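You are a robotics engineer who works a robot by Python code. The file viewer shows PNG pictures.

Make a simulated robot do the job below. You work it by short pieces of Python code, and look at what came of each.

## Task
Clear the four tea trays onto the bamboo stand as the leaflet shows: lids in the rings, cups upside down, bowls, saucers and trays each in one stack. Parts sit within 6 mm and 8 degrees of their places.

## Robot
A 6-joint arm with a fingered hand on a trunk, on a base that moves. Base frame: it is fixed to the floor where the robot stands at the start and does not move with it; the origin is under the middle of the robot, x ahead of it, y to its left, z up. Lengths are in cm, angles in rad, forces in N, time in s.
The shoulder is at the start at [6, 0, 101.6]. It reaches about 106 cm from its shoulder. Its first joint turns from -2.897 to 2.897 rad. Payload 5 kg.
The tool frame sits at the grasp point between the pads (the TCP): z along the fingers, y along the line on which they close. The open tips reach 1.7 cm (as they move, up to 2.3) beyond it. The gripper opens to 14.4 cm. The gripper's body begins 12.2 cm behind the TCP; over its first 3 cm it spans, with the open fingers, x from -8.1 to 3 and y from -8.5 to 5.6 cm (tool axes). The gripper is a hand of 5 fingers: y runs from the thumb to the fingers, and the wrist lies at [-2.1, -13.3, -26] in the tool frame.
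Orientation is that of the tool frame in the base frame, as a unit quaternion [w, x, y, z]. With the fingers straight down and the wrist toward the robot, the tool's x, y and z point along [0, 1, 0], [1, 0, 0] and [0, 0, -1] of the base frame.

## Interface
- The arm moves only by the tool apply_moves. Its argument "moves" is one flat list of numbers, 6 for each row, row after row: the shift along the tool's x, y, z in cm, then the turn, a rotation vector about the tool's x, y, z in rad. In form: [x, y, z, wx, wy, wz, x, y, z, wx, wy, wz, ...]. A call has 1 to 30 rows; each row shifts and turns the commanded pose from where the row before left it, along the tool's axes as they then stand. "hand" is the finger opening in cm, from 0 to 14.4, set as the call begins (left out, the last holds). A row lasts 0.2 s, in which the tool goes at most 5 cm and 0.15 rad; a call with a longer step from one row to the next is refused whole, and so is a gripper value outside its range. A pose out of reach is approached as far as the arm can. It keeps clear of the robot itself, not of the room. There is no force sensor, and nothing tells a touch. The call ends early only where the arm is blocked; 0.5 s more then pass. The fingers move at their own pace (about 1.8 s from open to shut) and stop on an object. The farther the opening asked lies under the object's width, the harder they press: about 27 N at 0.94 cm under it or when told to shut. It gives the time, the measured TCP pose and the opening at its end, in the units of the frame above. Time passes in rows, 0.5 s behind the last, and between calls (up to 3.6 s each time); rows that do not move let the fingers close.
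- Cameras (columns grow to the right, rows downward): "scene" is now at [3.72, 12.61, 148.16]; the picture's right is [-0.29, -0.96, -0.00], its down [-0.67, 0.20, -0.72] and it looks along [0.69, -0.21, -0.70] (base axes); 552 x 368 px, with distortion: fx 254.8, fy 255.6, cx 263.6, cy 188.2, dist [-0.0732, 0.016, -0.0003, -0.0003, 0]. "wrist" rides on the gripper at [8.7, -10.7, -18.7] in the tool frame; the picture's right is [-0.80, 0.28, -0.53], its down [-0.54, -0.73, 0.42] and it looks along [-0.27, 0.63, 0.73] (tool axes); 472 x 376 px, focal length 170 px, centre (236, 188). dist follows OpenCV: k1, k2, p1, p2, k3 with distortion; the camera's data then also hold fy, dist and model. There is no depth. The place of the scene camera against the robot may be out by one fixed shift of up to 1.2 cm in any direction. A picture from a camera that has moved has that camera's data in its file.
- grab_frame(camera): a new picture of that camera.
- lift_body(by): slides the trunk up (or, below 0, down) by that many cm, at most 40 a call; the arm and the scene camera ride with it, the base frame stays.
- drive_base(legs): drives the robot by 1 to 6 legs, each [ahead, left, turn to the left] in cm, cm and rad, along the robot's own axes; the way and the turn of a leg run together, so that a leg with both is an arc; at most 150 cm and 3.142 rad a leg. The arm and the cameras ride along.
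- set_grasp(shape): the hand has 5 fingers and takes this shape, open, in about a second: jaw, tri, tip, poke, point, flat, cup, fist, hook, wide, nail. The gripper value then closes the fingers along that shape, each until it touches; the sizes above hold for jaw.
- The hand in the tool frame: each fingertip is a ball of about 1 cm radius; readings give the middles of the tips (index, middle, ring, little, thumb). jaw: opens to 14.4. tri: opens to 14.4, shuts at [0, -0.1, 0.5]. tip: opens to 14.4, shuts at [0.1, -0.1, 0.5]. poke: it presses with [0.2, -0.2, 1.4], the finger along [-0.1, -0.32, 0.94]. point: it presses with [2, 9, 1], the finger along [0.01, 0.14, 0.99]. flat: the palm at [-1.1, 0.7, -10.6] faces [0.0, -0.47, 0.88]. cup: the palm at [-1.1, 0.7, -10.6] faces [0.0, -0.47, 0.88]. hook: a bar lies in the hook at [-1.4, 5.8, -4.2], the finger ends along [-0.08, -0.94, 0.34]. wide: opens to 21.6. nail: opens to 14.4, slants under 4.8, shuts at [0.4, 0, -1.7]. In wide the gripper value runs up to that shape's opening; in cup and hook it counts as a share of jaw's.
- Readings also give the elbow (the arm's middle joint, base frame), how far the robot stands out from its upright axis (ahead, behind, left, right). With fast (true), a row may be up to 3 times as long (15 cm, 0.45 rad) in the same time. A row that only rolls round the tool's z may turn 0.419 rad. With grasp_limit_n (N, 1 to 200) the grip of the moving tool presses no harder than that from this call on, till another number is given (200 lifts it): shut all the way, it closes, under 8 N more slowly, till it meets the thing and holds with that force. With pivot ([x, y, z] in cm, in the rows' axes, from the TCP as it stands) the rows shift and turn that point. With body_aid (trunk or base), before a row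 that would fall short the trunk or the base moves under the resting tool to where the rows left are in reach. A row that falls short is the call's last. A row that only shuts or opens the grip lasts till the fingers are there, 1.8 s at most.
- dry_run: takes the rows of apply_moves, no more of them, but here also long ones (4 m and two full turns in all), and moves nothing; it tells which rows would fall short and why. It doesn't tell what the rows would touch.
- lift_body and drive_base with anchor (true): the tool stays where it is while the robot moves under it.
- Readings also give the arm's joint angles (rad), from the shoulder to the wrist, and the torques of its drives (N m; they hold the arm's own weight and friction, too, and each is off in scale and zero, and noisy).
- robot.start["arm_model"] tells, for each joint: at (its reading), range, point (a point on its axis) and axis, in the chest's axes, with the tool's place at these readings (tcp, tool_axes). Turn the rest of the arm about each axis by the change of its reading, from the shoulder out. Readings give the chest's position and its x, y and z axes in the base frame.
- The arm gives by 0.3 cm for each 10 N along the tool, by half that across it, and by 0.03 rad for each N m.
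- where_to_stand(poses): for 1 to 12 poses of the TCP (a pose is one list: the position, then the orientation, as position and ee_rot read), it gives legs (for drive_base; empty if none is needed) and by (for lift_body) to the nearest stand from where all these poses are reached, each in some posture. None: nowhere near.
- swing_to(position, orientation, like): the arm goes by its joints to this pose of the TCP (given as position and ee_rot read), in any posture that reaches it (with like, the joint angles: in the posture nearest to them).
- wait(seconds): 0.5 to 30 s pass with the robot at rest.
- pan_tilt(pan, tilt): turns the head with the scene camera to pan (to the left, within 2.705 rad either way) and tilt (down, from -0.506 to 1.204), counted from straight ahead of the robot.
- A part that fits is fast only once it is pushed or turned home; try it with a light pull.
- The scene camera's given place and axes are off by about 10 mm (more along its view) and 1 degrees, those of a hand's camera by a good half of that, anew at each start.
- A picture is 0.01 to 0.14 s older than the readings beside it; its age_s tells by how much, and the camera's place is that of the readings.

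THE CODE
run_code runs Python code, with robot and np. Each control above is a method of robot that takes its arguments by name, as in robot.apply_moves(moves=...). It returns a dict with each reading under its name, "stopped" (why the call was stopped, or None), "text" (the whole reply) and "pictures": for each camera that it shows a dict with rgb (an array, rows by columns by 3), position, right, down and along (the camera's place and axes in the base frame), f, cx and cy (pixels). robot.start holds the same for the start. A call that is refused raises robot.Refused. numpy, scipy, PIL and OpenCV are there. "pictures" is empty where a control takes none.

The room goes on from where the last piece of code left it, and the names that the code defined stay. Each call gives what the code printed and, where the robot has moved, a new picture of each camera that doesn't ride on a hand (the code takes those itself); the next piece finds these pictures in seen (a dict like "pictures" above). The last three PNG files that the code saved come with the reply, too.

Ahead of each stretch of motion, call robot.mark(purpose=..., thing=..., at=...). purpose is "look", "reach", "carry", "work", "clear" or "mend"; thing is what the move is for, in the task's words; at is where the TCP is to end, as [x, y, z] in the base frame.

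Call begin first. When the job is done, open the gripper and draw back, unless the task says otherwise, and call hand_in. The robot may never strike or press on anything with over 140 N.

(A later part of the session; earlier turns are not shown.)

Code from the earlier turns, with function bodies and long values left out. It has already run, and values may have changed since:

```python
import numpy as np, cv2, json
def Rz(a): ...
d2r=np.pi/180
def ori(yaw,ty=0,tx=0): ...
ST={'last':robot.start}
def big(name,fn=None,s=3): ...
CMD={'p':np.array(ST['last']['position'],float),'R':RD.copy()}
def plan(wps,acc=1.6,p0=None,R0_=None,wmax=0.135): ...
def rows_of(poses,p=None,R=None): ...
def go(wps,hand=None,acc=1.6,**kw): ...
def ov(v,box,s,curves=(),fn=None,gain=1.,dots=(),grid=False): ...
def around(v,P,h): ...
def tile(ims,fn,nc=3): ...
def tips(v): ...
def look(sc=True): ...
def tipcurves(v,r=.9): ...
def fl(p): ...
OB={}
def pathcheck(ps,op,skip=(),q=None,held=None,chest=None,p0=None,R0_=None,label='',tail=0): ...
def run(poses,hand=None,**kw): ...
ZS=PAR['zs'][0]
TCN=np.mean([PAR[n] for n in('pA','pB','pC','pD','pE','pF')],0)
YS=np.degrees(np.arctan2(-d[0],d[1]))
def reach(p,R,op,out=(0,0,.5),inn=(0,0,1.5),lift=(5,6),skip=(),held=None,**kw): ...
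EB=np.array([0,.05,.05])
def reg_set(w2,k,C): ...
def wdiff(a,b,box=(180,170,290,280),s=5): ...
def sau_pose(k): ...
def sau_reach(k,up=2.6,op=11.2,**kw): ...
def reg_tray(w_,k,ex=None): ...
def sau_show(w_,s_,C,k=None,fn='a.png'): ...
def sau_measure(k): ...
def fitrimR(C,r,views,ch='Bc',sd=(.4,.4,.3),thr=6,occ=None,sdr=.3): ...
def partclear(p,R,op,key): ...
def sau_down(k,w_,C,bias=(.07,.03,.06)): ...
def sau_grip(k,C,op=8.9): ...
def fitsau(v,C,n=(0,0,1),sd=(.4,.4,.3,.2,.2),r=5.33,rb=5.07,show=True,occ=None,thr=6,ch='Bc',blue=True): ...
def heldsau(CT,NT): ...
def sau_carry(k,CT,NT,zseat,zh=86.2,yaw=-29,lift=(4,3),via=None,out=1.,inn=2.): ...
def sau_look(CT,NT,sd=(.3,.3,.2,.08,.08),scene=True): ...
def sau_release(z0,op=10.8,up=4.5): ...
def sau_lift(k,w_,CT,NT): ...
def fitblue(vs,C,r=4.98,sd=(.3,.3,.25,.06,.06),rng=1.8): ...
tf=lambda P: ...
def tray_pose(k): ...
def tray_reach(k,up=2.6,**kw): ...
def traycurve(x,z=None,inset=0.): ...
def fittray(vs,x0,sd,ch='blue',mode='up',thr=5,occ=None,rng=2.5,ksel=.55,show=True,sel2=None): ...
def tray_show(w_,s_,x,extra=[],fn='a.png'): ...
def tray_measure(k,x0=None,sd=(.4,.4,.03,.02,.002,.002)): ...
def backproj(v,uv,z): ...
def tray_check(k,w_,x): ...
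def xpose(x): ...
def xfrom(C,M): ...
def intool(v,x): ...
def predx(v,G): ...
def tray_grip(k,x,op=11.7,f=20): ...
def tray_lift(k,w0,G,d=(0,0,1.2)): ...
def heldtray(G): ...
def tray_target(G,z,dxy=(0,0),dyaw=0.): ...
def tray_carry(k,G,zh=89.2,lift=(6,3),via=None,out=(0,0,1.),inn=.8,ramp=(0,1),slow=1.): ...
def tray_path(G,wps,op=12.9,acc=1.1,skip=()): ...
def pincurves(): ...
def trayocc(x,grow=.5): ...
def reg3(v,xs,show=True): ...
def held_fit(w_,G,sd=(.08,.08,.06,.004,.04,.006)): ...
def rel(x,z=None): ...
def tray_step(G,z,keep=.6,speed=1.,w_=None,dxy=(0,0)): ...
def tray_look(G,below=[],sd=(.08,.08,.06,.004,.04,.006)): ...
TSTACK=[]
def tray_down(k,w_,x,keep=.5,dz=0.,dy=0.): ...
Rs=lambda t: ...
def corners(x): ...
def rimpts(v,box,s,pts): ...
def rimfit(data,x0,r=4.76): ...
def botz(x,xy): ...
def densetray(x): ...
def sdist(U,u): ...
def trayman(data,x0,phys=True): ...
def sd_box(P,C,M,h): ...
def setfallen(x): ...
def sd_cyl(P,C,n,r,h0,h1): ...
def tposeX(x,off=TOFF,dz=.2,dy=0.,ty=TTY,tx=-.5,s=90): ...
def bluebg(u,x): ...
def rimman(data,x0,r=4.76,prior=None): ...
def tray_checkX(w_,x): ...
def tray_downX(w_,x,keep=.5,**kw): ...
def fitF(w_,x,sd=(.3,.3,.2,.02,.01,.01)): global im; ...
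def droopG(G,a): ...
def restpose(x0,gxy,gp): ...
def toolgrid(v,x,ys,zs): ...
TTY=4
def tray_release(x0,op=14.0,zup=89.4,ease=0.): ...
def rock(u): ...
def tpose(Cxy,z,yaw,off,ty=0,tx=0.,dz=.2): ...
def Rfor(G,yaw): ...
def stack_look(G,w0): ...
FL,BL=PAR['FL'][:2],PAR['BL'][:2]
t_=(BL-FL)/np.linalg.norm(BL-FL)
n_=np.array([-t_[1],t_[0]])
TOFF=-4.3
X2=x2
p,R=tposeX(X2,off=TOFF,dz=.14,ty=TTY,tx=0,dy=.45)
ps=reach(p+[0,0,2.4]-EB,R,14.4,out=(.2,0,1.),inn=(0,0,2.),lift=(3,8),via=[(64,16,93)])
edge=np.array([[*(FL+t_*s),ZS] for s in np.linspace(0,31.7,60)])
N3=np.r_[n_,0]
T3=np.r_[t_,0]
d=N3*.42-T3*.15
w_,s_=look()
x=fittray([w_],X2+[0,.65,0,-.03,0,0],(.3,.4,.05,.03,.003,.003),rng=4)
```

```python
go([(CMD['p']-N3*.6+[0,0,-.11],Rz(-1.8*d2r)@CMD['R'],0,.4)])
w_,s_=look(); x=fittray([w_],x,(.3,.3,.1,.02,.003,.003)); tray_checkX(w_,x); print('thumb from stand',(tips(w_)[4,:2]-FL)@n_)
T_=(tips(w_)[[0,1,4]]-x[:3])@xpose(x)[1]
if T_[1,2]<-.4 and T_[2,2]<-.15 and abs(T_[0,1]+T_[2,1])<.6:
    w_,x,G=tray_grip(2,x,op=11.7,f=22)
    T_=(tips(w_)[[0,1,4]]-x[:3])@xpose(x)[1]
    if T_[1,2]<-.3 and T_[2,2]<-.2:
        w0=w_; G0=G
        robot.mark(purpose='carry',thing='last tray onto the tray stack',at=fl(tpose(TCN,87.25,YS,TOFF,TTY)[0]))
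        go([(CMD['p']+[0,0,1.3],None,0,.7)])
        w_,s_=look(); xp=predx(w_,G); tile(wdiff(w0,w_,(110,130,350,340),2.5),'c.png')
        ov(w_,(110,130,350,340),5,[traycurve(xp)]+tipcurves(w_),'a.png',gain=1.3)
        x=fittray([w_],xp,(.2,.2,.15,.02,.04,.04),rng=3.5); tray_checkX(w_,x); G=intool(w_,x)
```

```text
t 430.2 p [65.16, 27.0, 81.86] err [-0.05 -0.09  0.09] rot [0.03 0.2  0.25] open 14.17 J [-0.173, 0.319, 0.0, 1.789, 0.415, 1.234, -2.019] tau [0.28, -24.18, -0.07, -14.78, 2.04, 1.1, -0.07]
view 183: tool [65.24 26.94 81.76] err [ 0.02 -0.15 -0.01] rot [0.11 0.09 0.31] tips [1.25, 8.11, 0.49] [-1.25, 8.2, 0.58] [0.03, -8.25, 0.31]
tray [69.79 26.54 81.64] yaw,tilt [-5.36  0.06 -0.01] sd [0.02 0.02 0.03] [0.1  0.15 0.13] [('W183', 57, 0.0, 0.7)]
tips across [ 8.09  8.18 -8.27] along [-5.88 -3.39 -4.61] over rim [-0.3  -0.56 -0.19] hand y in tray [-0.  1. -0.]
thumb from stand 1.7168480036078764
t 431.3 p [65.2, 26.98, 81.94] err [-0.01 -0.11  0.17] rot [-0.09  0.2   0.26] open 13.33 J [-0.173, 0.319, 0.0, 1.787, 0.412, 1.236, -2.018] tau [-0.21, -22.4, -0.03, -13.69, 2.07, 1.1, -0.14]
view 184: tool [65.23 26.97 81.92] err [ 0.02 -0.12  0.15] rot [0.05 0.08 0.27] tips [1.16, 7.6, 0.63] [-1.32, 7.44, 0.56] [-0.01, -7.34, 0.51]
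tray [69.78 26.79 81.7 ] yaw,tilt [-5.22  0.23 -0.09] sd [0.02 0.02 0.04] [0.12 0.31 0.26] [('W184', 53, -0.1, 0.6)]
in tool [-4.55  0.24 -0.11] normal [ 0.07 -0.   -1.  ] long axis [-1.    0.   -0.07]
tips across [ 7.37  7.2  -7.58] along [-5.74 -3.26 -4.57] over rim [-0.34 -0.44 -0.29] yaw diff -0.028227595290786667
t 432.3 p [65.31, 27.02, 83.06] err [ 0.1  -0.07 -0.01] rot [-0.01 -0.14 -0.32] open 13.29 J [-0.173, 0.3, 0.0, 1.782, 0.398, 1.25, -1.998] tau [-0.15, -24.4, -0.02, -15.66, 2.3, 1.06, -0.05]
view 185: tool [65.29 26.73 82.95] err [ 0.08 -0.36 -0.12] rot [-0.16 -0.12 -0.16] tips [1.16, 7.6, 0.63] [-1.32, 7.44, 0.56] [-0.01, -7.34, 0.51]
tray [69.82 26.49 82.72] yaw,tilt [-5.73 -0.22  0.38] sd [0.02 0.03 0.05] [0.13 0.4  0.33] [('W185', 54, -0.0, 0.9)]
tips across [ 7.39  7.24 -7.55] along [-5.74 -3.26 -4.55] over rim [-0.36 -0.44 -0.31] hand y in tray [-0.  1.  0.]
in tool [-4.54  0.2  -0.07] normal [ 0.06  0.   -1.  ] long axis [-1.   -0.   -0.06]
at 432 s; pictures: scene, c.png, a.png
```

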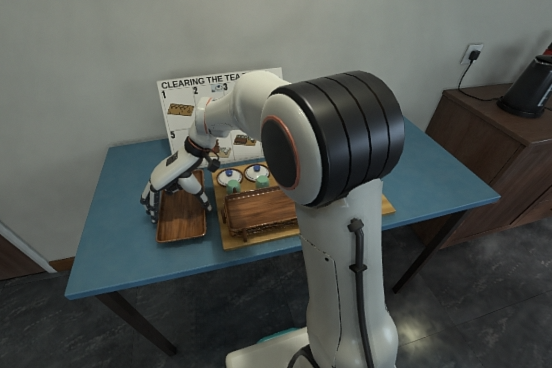

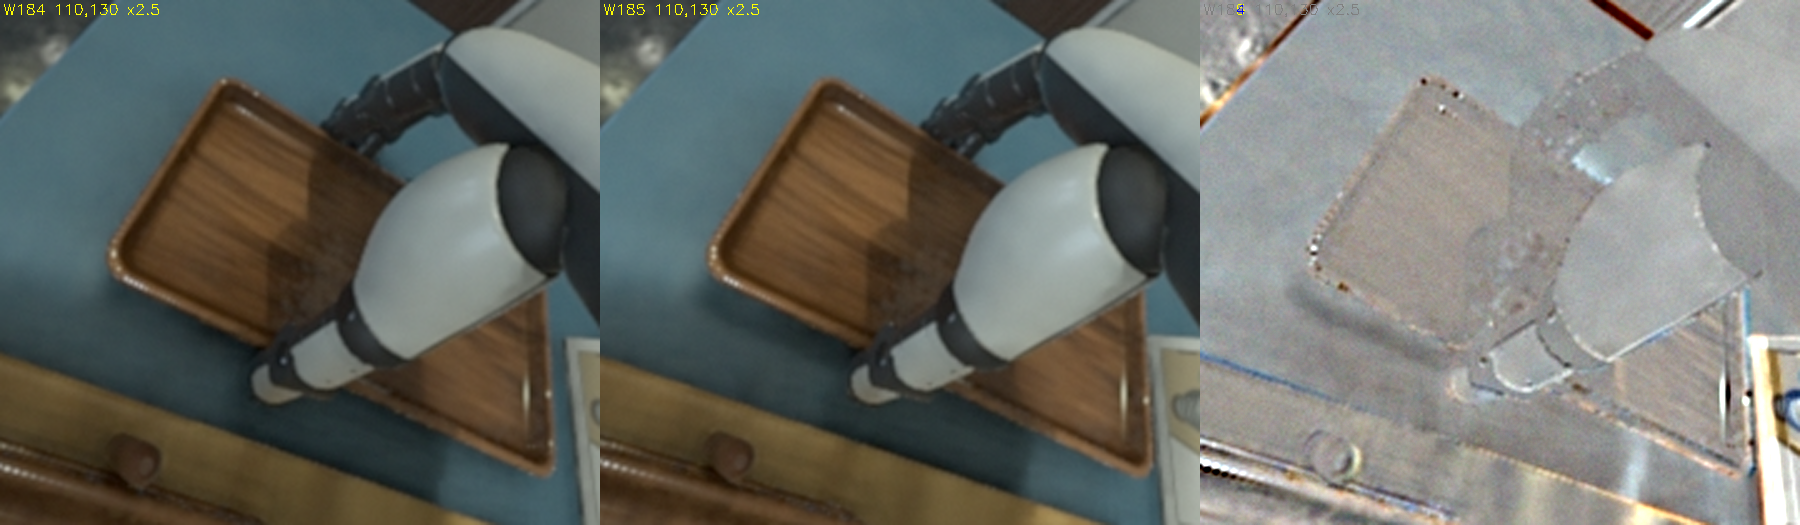

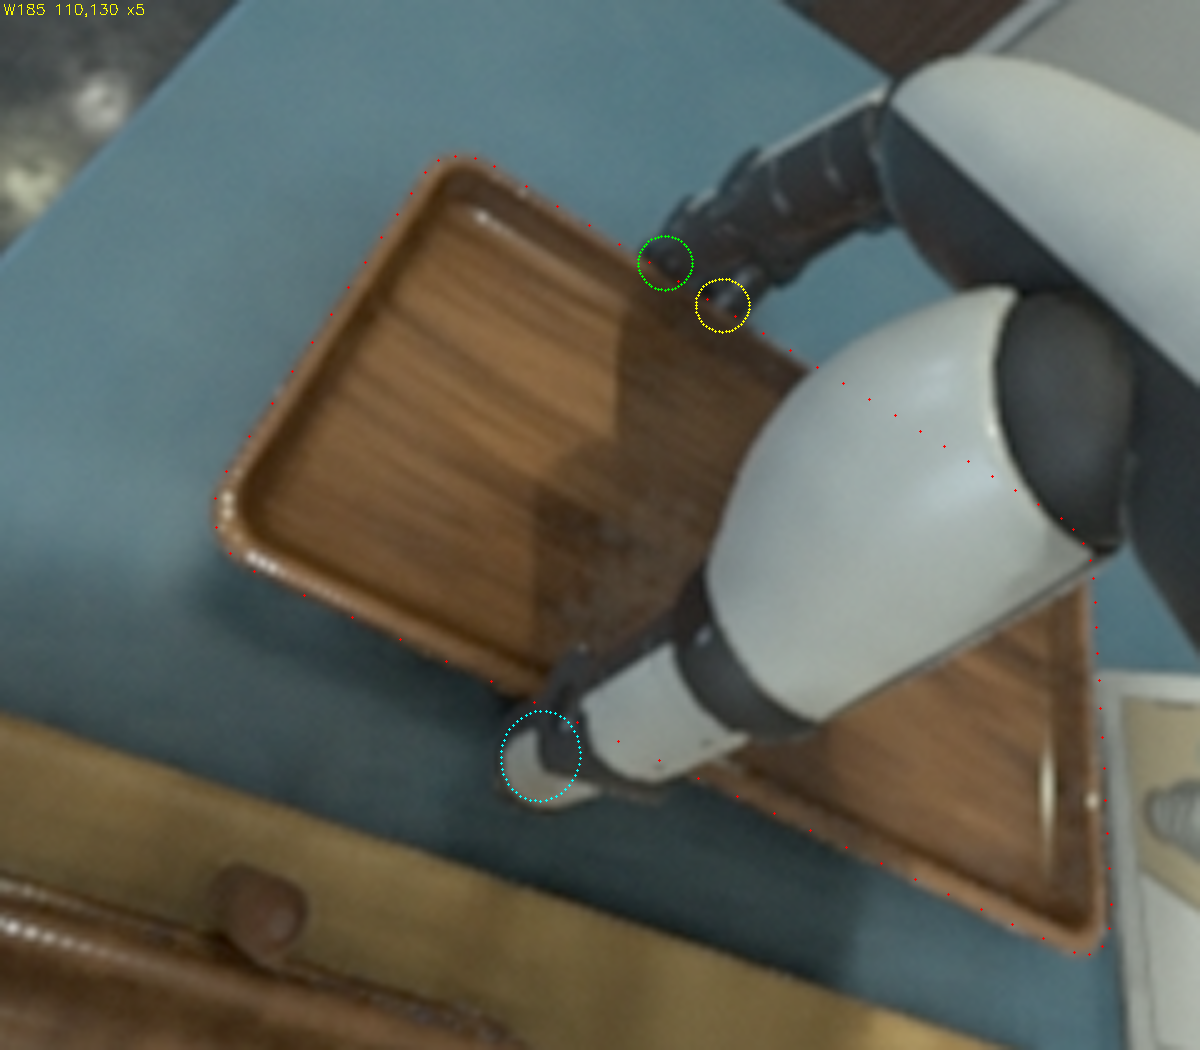

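```python
OB.pop('tray2'); w0=w_
Gp=droopG(G,.7); pT,RT=tray_target(Gp,89.3)
wB=[(np.array([63.8,27.2,88.5]),Rfor(Gp,80),3,3.),(np.array([62.,24.,90.6]),Rfor(Gp,55),4,4.),(np.array([59.5,13,90.6]),Rfor(Gp,6),4,4.4),(pT-EB,RT,0,3.)]
ps=tray_path(Gp,wB)
```

```text
rows 20 ik 0.0 dq [0.06 0.07 0.05 0.11 0.06 0.19] J4max 2.38 J6 0.63 1.25 J7 -2.0 -0.16 
    clear [(1.75, 'pC', 'indextip', 17), (1.79, 'table', 'middletip', 0), (2.1, 'stand', 'thumbtip', 0), (2.13, 'stackT', 'middletip', 19)] held 
   held [((1.0, 18), 'pB'), ((1.1, 0), 'table'), ((1.3, 17), 'pD'), ((1.6, 18), 'pA'), ((1.6, 18), 'pC'), ((1.6, 19), 'pE'), ((1.6, 19), 'pF')]
   [[65.0, 27.1, 83.8], [64.5, 27.1, 85.6], [63.8, 26.9, 88.2], [63.4, 26.5, 88.8], [63.1, 25.9, 89.4], [62.7, 25.2, 89.8], [62.2, 24.2, 90.2], [61.9, 23.1, 90.5], [61.6, 22.2, 90.6], [61.3, 20.9, 90.6], [61.0, 19.6, 90.6], [60.7, 18.2, 90.6], [60.4, 16.9, 90.6], [60.1, 15.6, 90.6], [59.8, 14.3, 90.6], [59.6, 13.4, 90.5], [59.2, 10.8, 90.2], [58.9, 8.2, 89.8], [58.6, 6.6, 89.6], [58.6, 5.9, 89.4]]
   every row is in reach
at 432 s; pictures: scene
```

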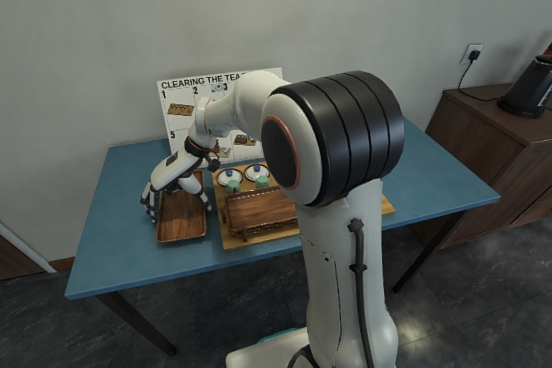

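```python
import inspect
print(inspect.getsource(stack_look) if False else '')
r=run(ps)
w_,s_,xp=stack_look(Gp,w0)
print(xp)
```

```text
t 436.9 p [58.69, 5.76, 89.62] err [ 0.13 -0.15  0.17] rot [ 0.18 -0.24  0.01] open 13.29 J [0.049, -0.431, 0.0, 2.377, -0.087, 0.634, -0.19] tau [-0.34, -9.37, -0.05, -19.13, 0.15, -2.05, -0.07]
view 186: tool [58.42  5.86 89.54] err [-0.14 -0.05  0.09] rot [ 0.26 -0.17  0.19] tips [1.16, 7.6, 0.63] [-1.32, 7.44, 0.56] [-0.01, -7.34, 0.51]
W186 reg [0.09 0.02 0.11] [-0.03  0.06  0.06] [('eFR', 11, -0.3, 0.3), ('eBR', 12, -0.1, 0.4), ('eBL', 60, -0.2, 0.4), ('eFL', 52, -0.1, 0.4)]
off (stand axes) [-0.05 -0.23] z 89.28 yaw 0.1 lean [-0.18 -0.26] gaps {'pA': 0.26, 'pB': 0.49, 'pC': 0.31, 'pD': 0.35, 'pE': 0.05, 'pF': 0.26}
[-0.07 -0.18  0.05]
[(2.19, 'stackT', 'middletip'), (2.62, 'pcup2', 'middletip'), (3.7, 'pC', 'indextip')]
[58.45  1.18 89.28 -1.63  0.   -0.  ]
at 437 s; pictures: scene, a.png, c.png, b.png
```

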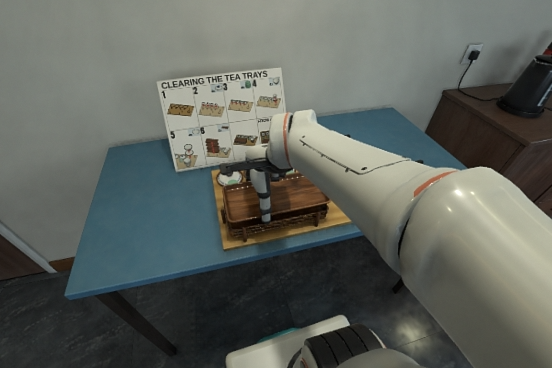

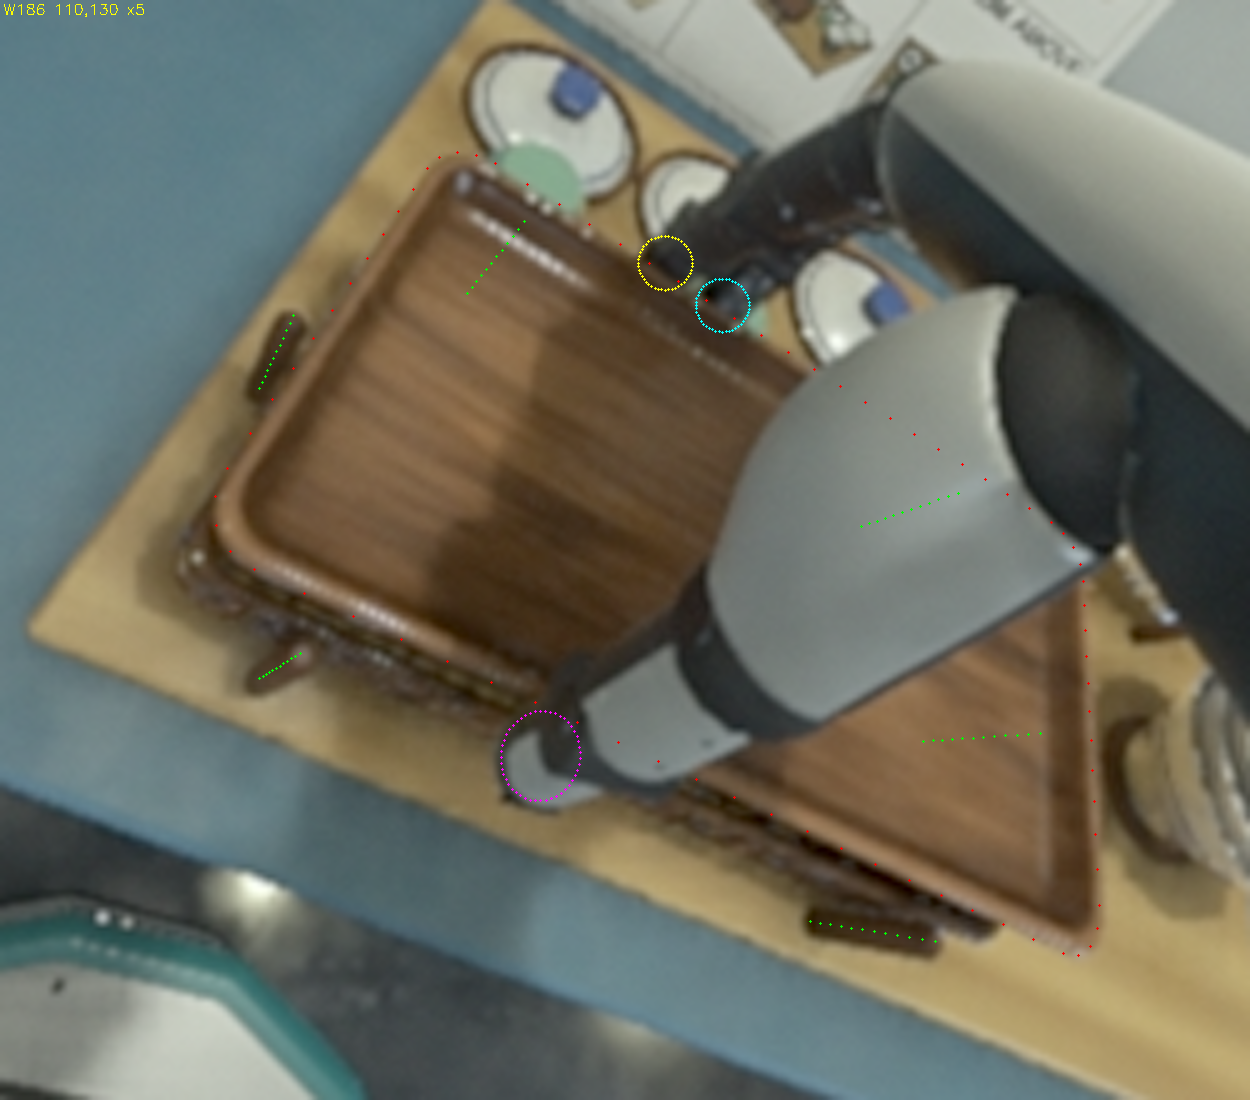

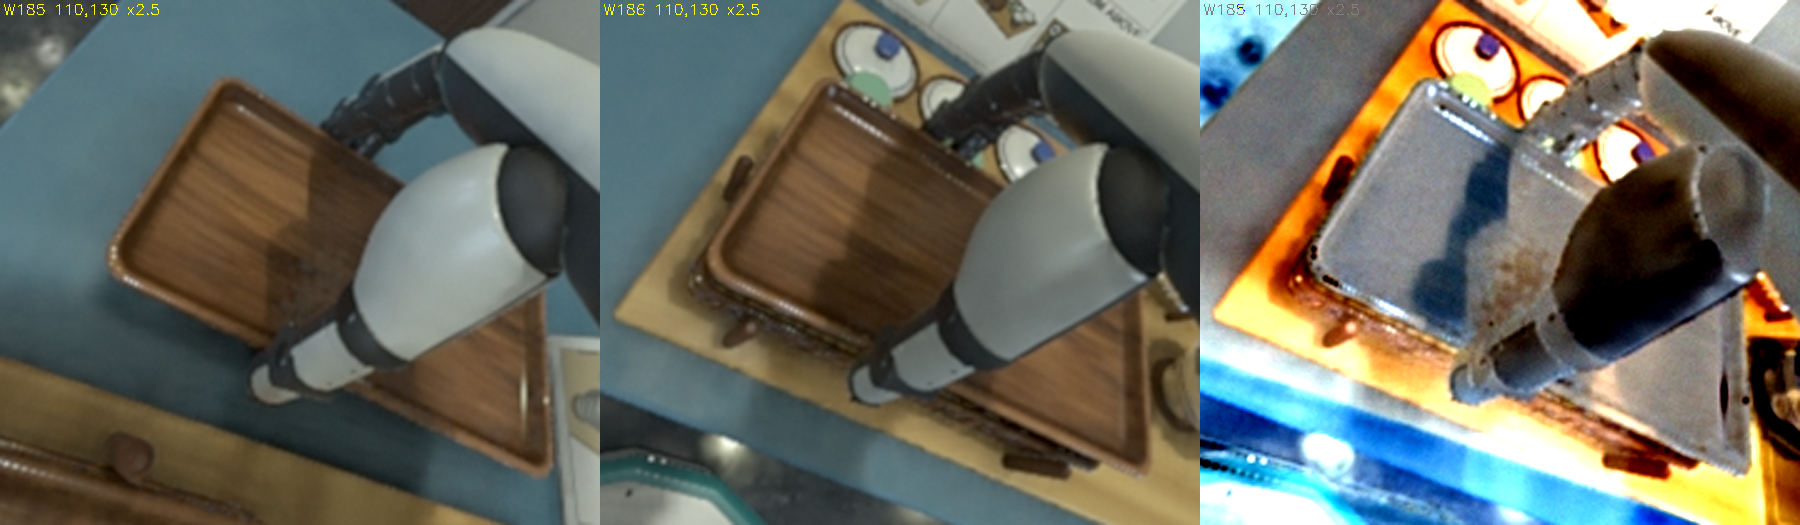

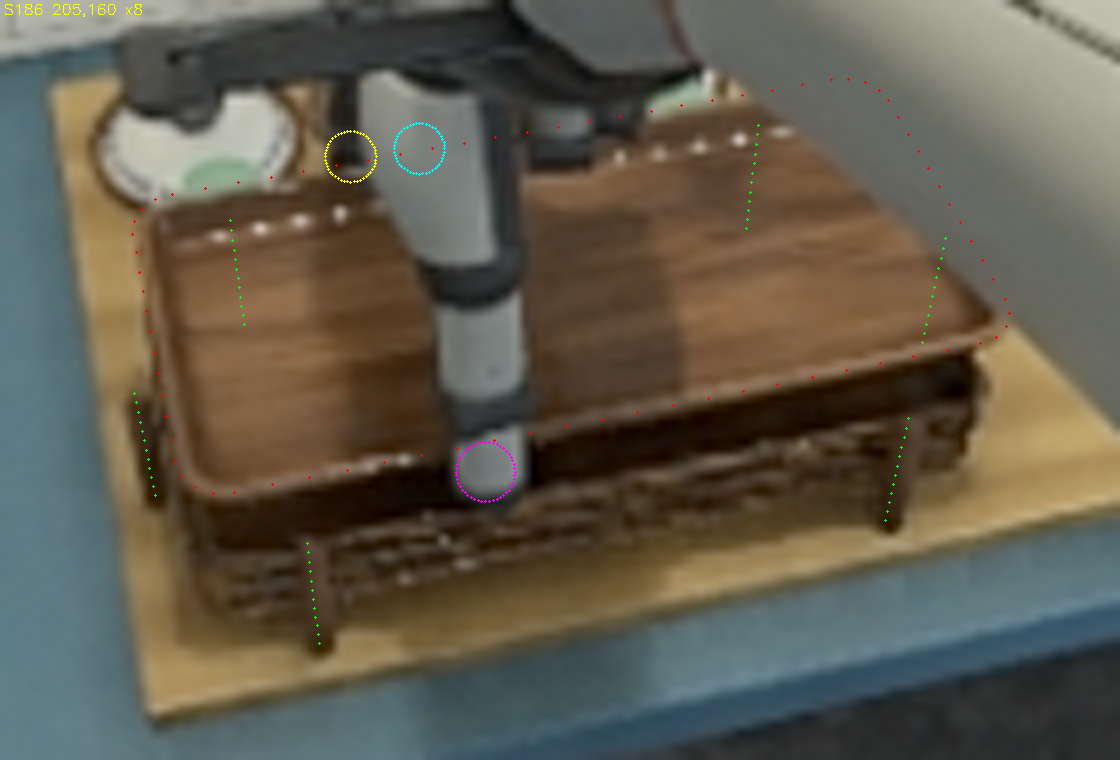

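```python
r=tray_step(Gp,87.55,keep=.6,w_=w_,dxy=(-.04,0))
w_,s_,xp=stack_look(Gp,w0)
print(xp)
```

```text
t 438.7 p [58.65, 5.98, 87.74] err [ 0.09 -0.09  0.02] rot [0.09 0.06 0.08] open 13.29 J [0.037, -0.407, 0.0, 2.407, -0.089, 0.574, -0.154] tau [-0.03, -9.71, 0.0, -18.61, 0.13, -2.22, -0.09]
view 187: tool [58.53  5.94 87.65] err [-0.02 -0.13 -0.07] rot [ 0.12 -0.12  0.13] tips [1.16, 7.6, 0.63] [-1.32, 7.44, 0.56] [-0.01, -7.34, 0.51]
W187 reg [0.02 0.01 0.04] [-0.02  0.02  0.02] [('eFR', 7, -0.1, 0.3), ('eBR', 12, -0.2, 0.6), ('eBL', 60, -0.1, 0.3), ('eFL', 52, -0.0, 0.4)]
off (stand axes) [ 0.   -0.06] z 87.42 yaw 0.04 lean [-0.01  0.04] gaps {'pA': 0.32, 'pB': 0.32, 'pC': 0.25, 'pD': 0.31, 'pE': 0.22, 'pF': 0.3}
[-0.01 -0.17 -0.1 ]
[(0.39, 'stackT', 'middletip'), (1.27, 'pcup2', 'middletip'), (3.01, 'pC', 'indextip')]
[58.51  1.35 87.42 -1.63 -0.   -0.  ]
at 439 s; pictures: scene, a.png, c.png, b.png
```

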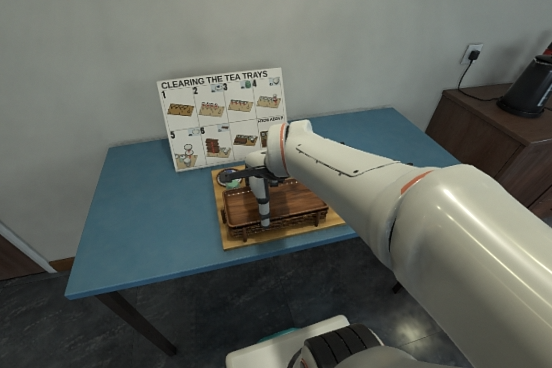

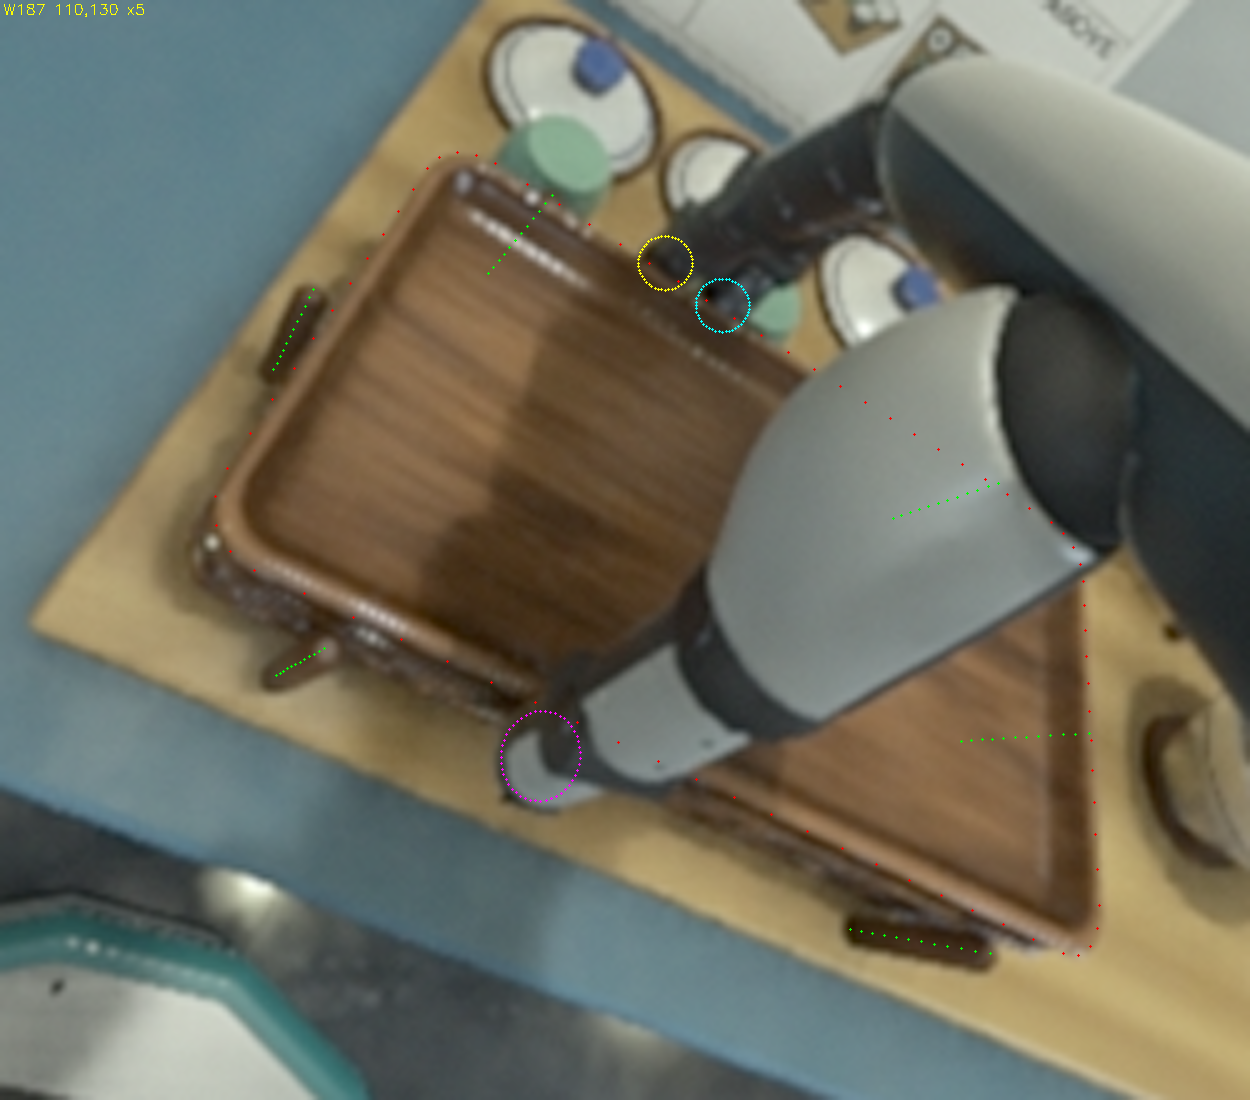

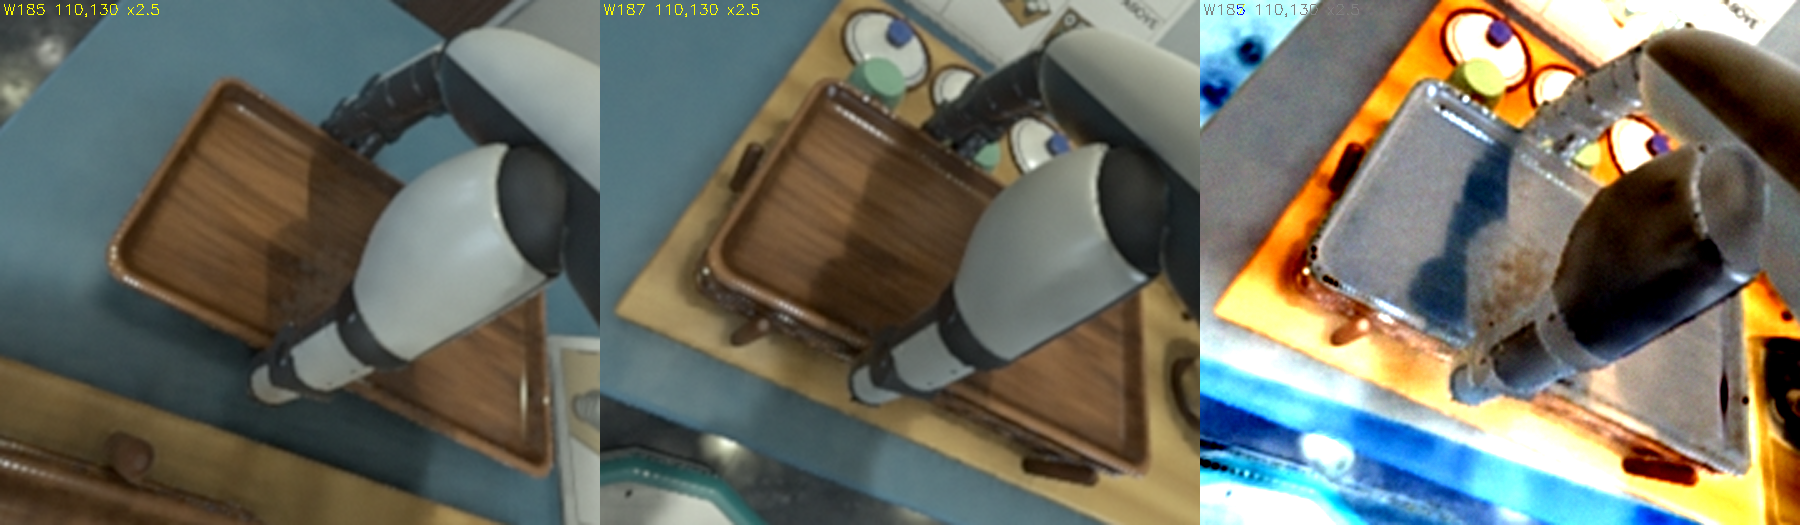

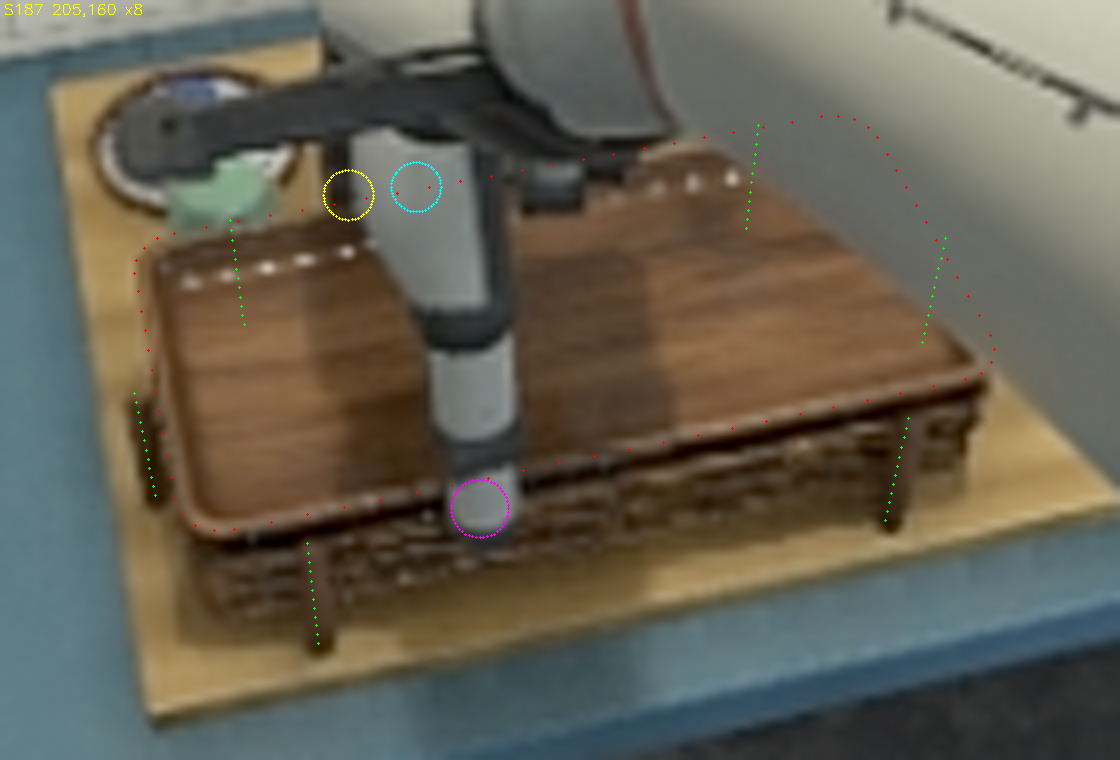

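```python
r=go([(np.array(CMD['p'])+np.array([0,0,-.28]),None,0,.6)])
w_,s_,xp=stack_look(Gp,w0)
print(xp)
```

```text
t 439.3 p [58.57, 5.84, 87.3] err [ 0.01 -0.23 -0.14] rot [ 0.08 -0.26  0.16] open 13.28 J [0.037, -0.401, 0.0, 2.412, -0.086, 0.559, -0.152] tau [-0.6, -9.45, -0.05, -17.79, 0.25, -2.06, -0.07]
view 188: tool [58.67  5.99 87.38] err [ 0.12 -0.08 -0.06] rot [ 0.11 -0.34  0.17] tips [1.17, 7.7, 0.68] [-1.28, 7.39, 0.63] [-0.01, -7.34, 0.51]
W188 reg [0.05 0.07 0.05] [-0.06  0.04  0.03] [('eFR', 7, 0.0, 0.3), ('eBR', 12, -0.4, 0.7), ('eBL', 60, -0.1, 0.3), ('eFL', 52, -0.0, 0.3)]
off (stand axes) [ 0.1  -0.08] z 87.14 yaw 0.04 lean [-0.2   0.06] gaps {'pA': 0.42, 'pB': 0.34, 'pC': 0.16, 'pD': 0.21, 'pE': 0.2, 'pF': 0.4}
[ 0.09 -0.19 -0.1 ]
[(0.22, 'stackT', 'middletip'), (1.07, 'pcup2', 'middletip'), (2.86, 'pcup1', 'indextip')]
[58.6   1.33 87.14 -1.63 -0.   -0.  ]
at 439 s; pictures: scene, a.png, c.png, b.png
```

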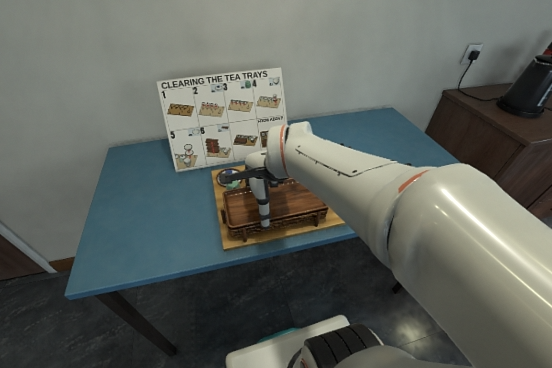

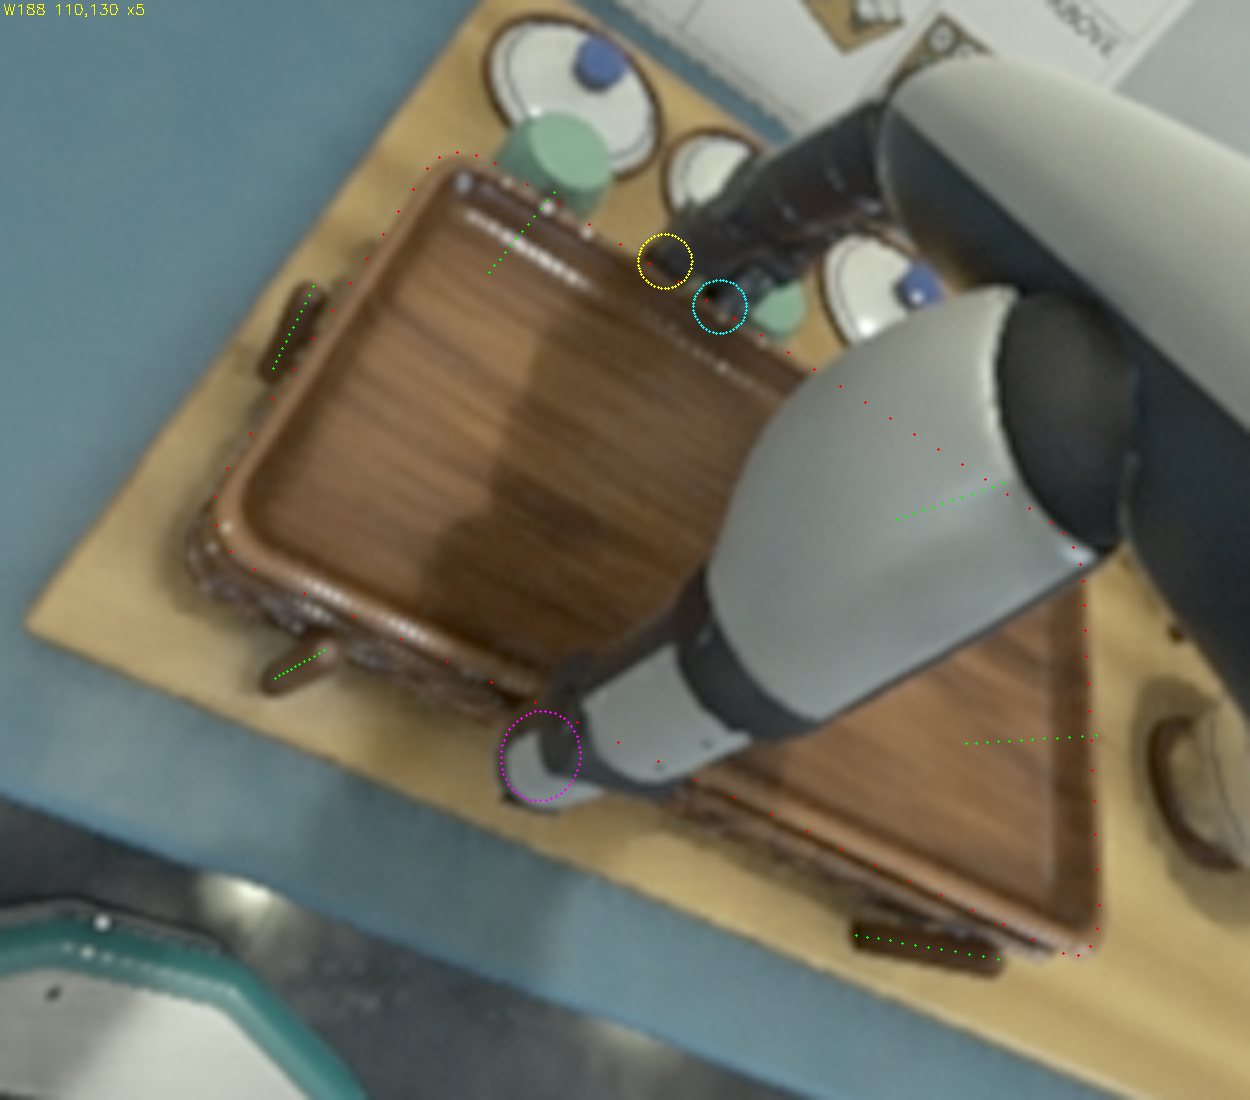

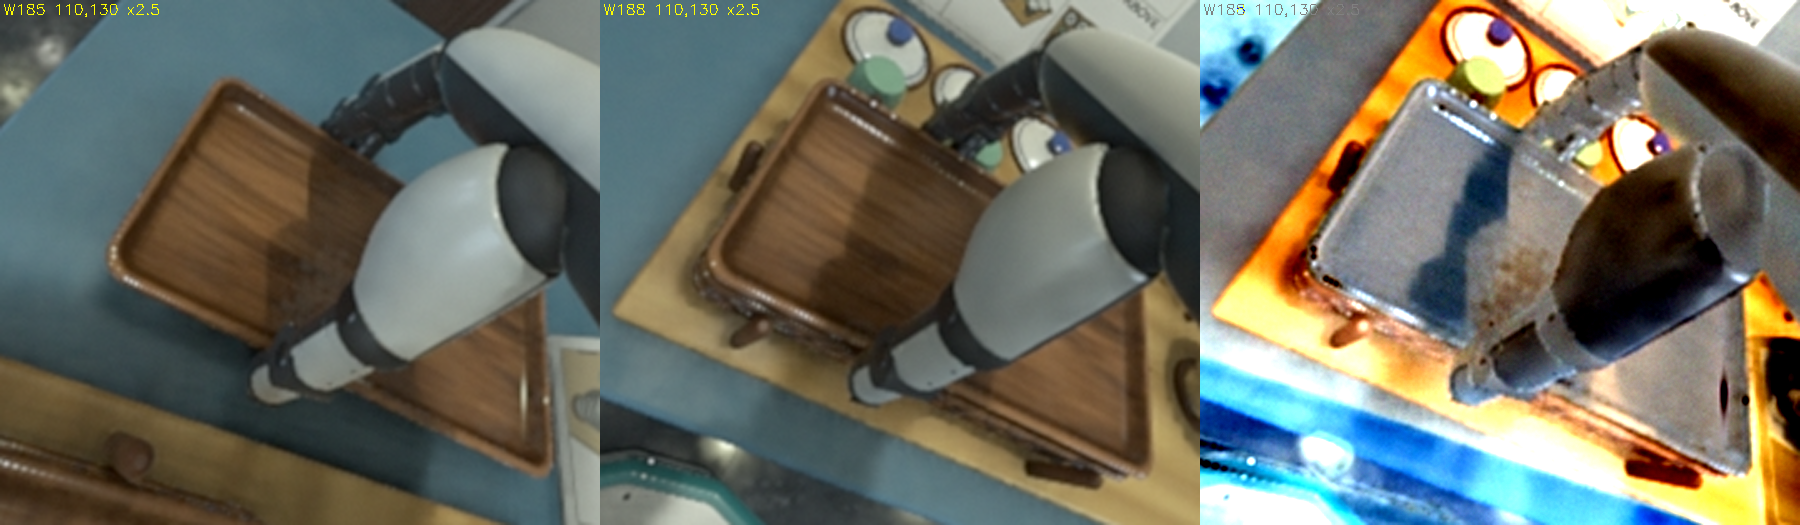

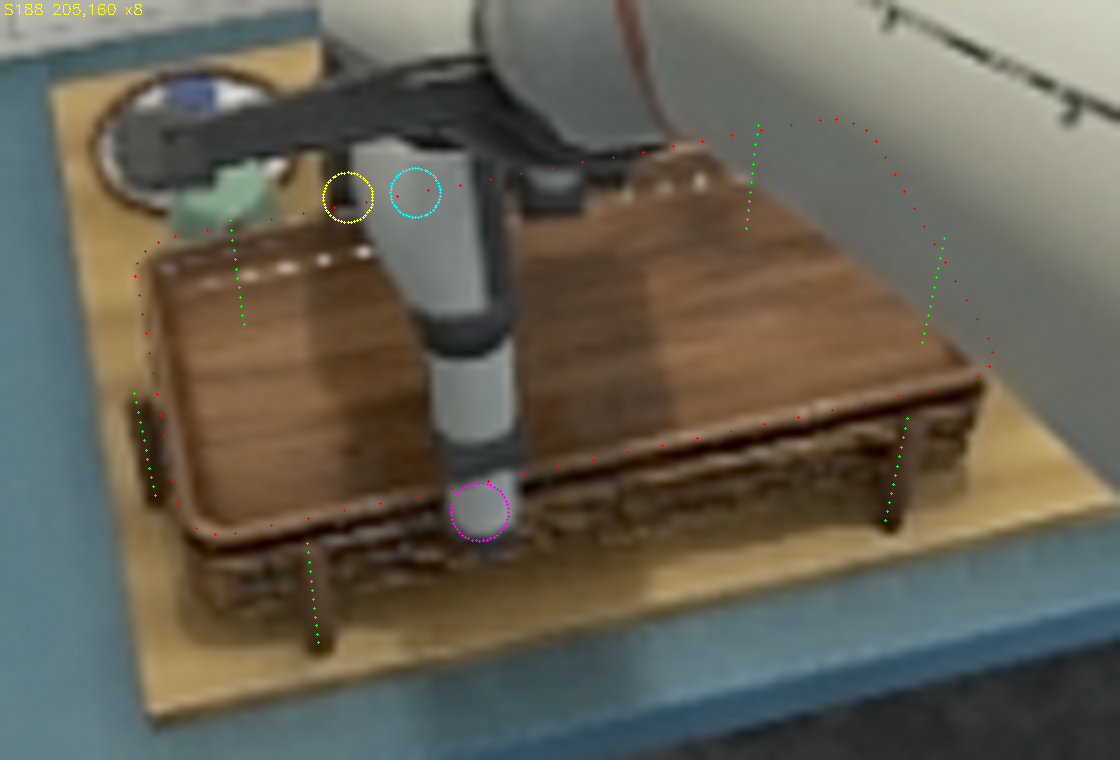

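```python
w_,s_,x=tray_release(xp,zup=90.5,ease=.04)
print(x)
ov(w_,(110,120,380,350),5,curves=[(traycurve(x),(255,0,0))] if False else (),fn='a.png')
```

```text
t 441.4 p [58.64, 6.18, 90.46] err [ 0.08  0.11 -0.04] rot [ 0.   -0.18  0.08] open 13.75 J [0.03, -0.435, 0.0, 2.356, -0.133, 0.663, -0.155] tau [0.45, -8.46, -0.07, -18.21, 0.24, -1.92, -0.12]
view 189: tool [58.57  6.13 90.43] err [ 0.02  0.06 -0.07] rot [-0.06 -0.21  0.12] tips [1.21, 7.98, 0.48] [-1.27, 7.79, 0.55] [0.04, -8.11, 0.27]
tray [58.65  1.34 86.91] yaw,tilt [-92.6   -1.12   0.46] sd [0.03 0.03 0.07] [0.19 0.46 0.55] [('W189', 40, 0.2, 1.5)]
off (stand axes) [ 0.14 -0.07] z 86.91 yaw 0.62 lean [0.4  1.14] gaps {'pA': 0.36, 'pB': 0.33, 'pC': 0.21, 'pD': 0.06, 'pE': 0.21, 'pF': 0.55}
[58.65  1.34 86.91 -1.62 -0.02  0.01]
at 441 s; pictures: scene, a.png
```

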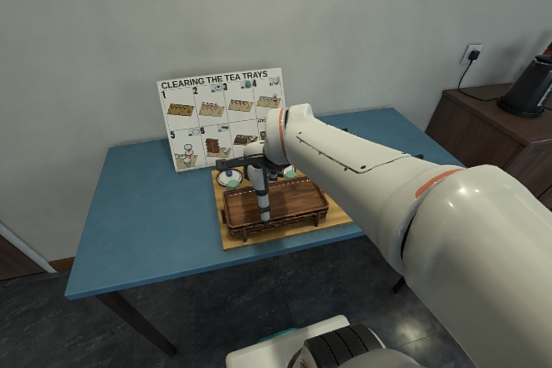

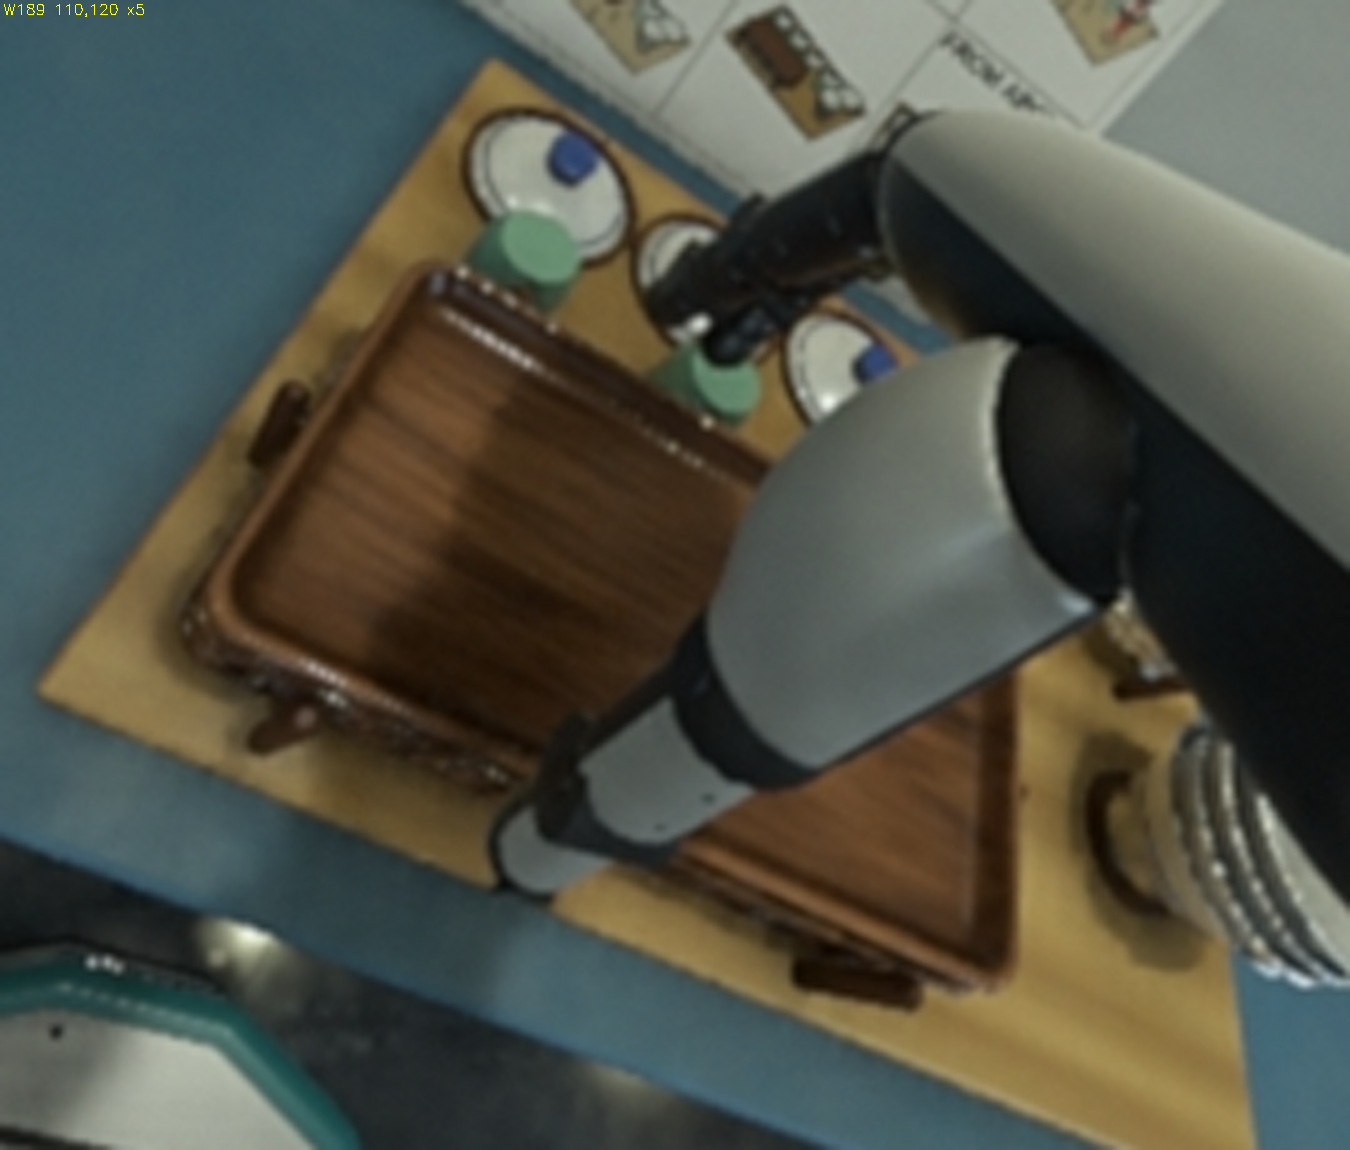

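```python
print(CMD['p'], np.round(CMD['R'],2))
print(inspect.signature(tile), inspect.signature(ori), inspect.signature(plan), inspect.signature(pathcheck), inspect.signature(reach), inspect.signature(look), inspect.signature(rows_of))
big('S185','a.png',2)
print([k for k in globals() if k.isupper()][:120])
```

```text
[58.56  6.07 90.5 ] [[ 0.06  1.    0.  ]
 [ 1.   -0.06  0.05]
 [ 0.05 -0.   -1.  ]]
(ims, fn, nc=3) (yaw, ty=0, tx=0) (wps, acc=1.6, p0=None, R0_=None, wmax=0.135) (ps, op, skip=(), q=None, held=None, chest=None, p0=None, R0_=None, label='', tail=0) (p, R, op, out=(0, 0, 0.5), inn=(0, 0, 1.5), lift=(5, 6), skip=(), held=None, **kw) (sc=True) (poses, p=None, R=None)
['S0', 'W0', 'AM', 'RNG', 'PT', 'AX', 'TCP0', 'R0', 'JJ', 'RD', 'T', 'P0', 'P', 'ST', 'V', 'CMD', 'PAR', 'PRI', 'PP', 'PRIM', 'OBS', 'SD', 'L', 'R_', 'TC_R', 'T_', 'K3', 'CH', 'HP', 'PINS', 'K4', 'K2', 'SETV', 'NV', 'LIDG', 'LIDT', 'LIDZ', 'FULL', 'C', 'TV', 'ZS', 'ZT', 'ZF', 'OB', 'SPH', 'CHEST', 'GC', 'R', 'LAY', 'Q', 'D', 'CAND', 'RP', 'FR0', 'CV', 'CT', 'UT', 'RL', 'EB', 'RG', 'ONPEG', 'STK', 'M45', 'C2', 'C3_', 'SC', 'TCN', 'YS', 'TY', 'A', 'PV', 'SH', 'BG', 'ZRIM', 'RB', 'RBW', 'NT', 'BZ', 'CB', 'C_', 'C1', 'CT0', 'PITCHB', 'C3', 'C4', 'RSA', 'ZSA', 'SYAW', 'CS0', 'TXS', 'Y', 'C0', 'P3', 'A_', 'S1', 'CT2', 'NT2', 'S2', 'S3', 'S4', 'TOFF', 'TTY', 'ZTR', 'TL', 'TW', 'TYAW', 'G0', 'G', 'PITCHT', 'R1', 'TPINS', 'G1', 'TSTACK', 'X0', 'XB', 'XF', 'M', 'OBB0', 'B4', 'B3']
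at 441 s; pictures: a.png
```

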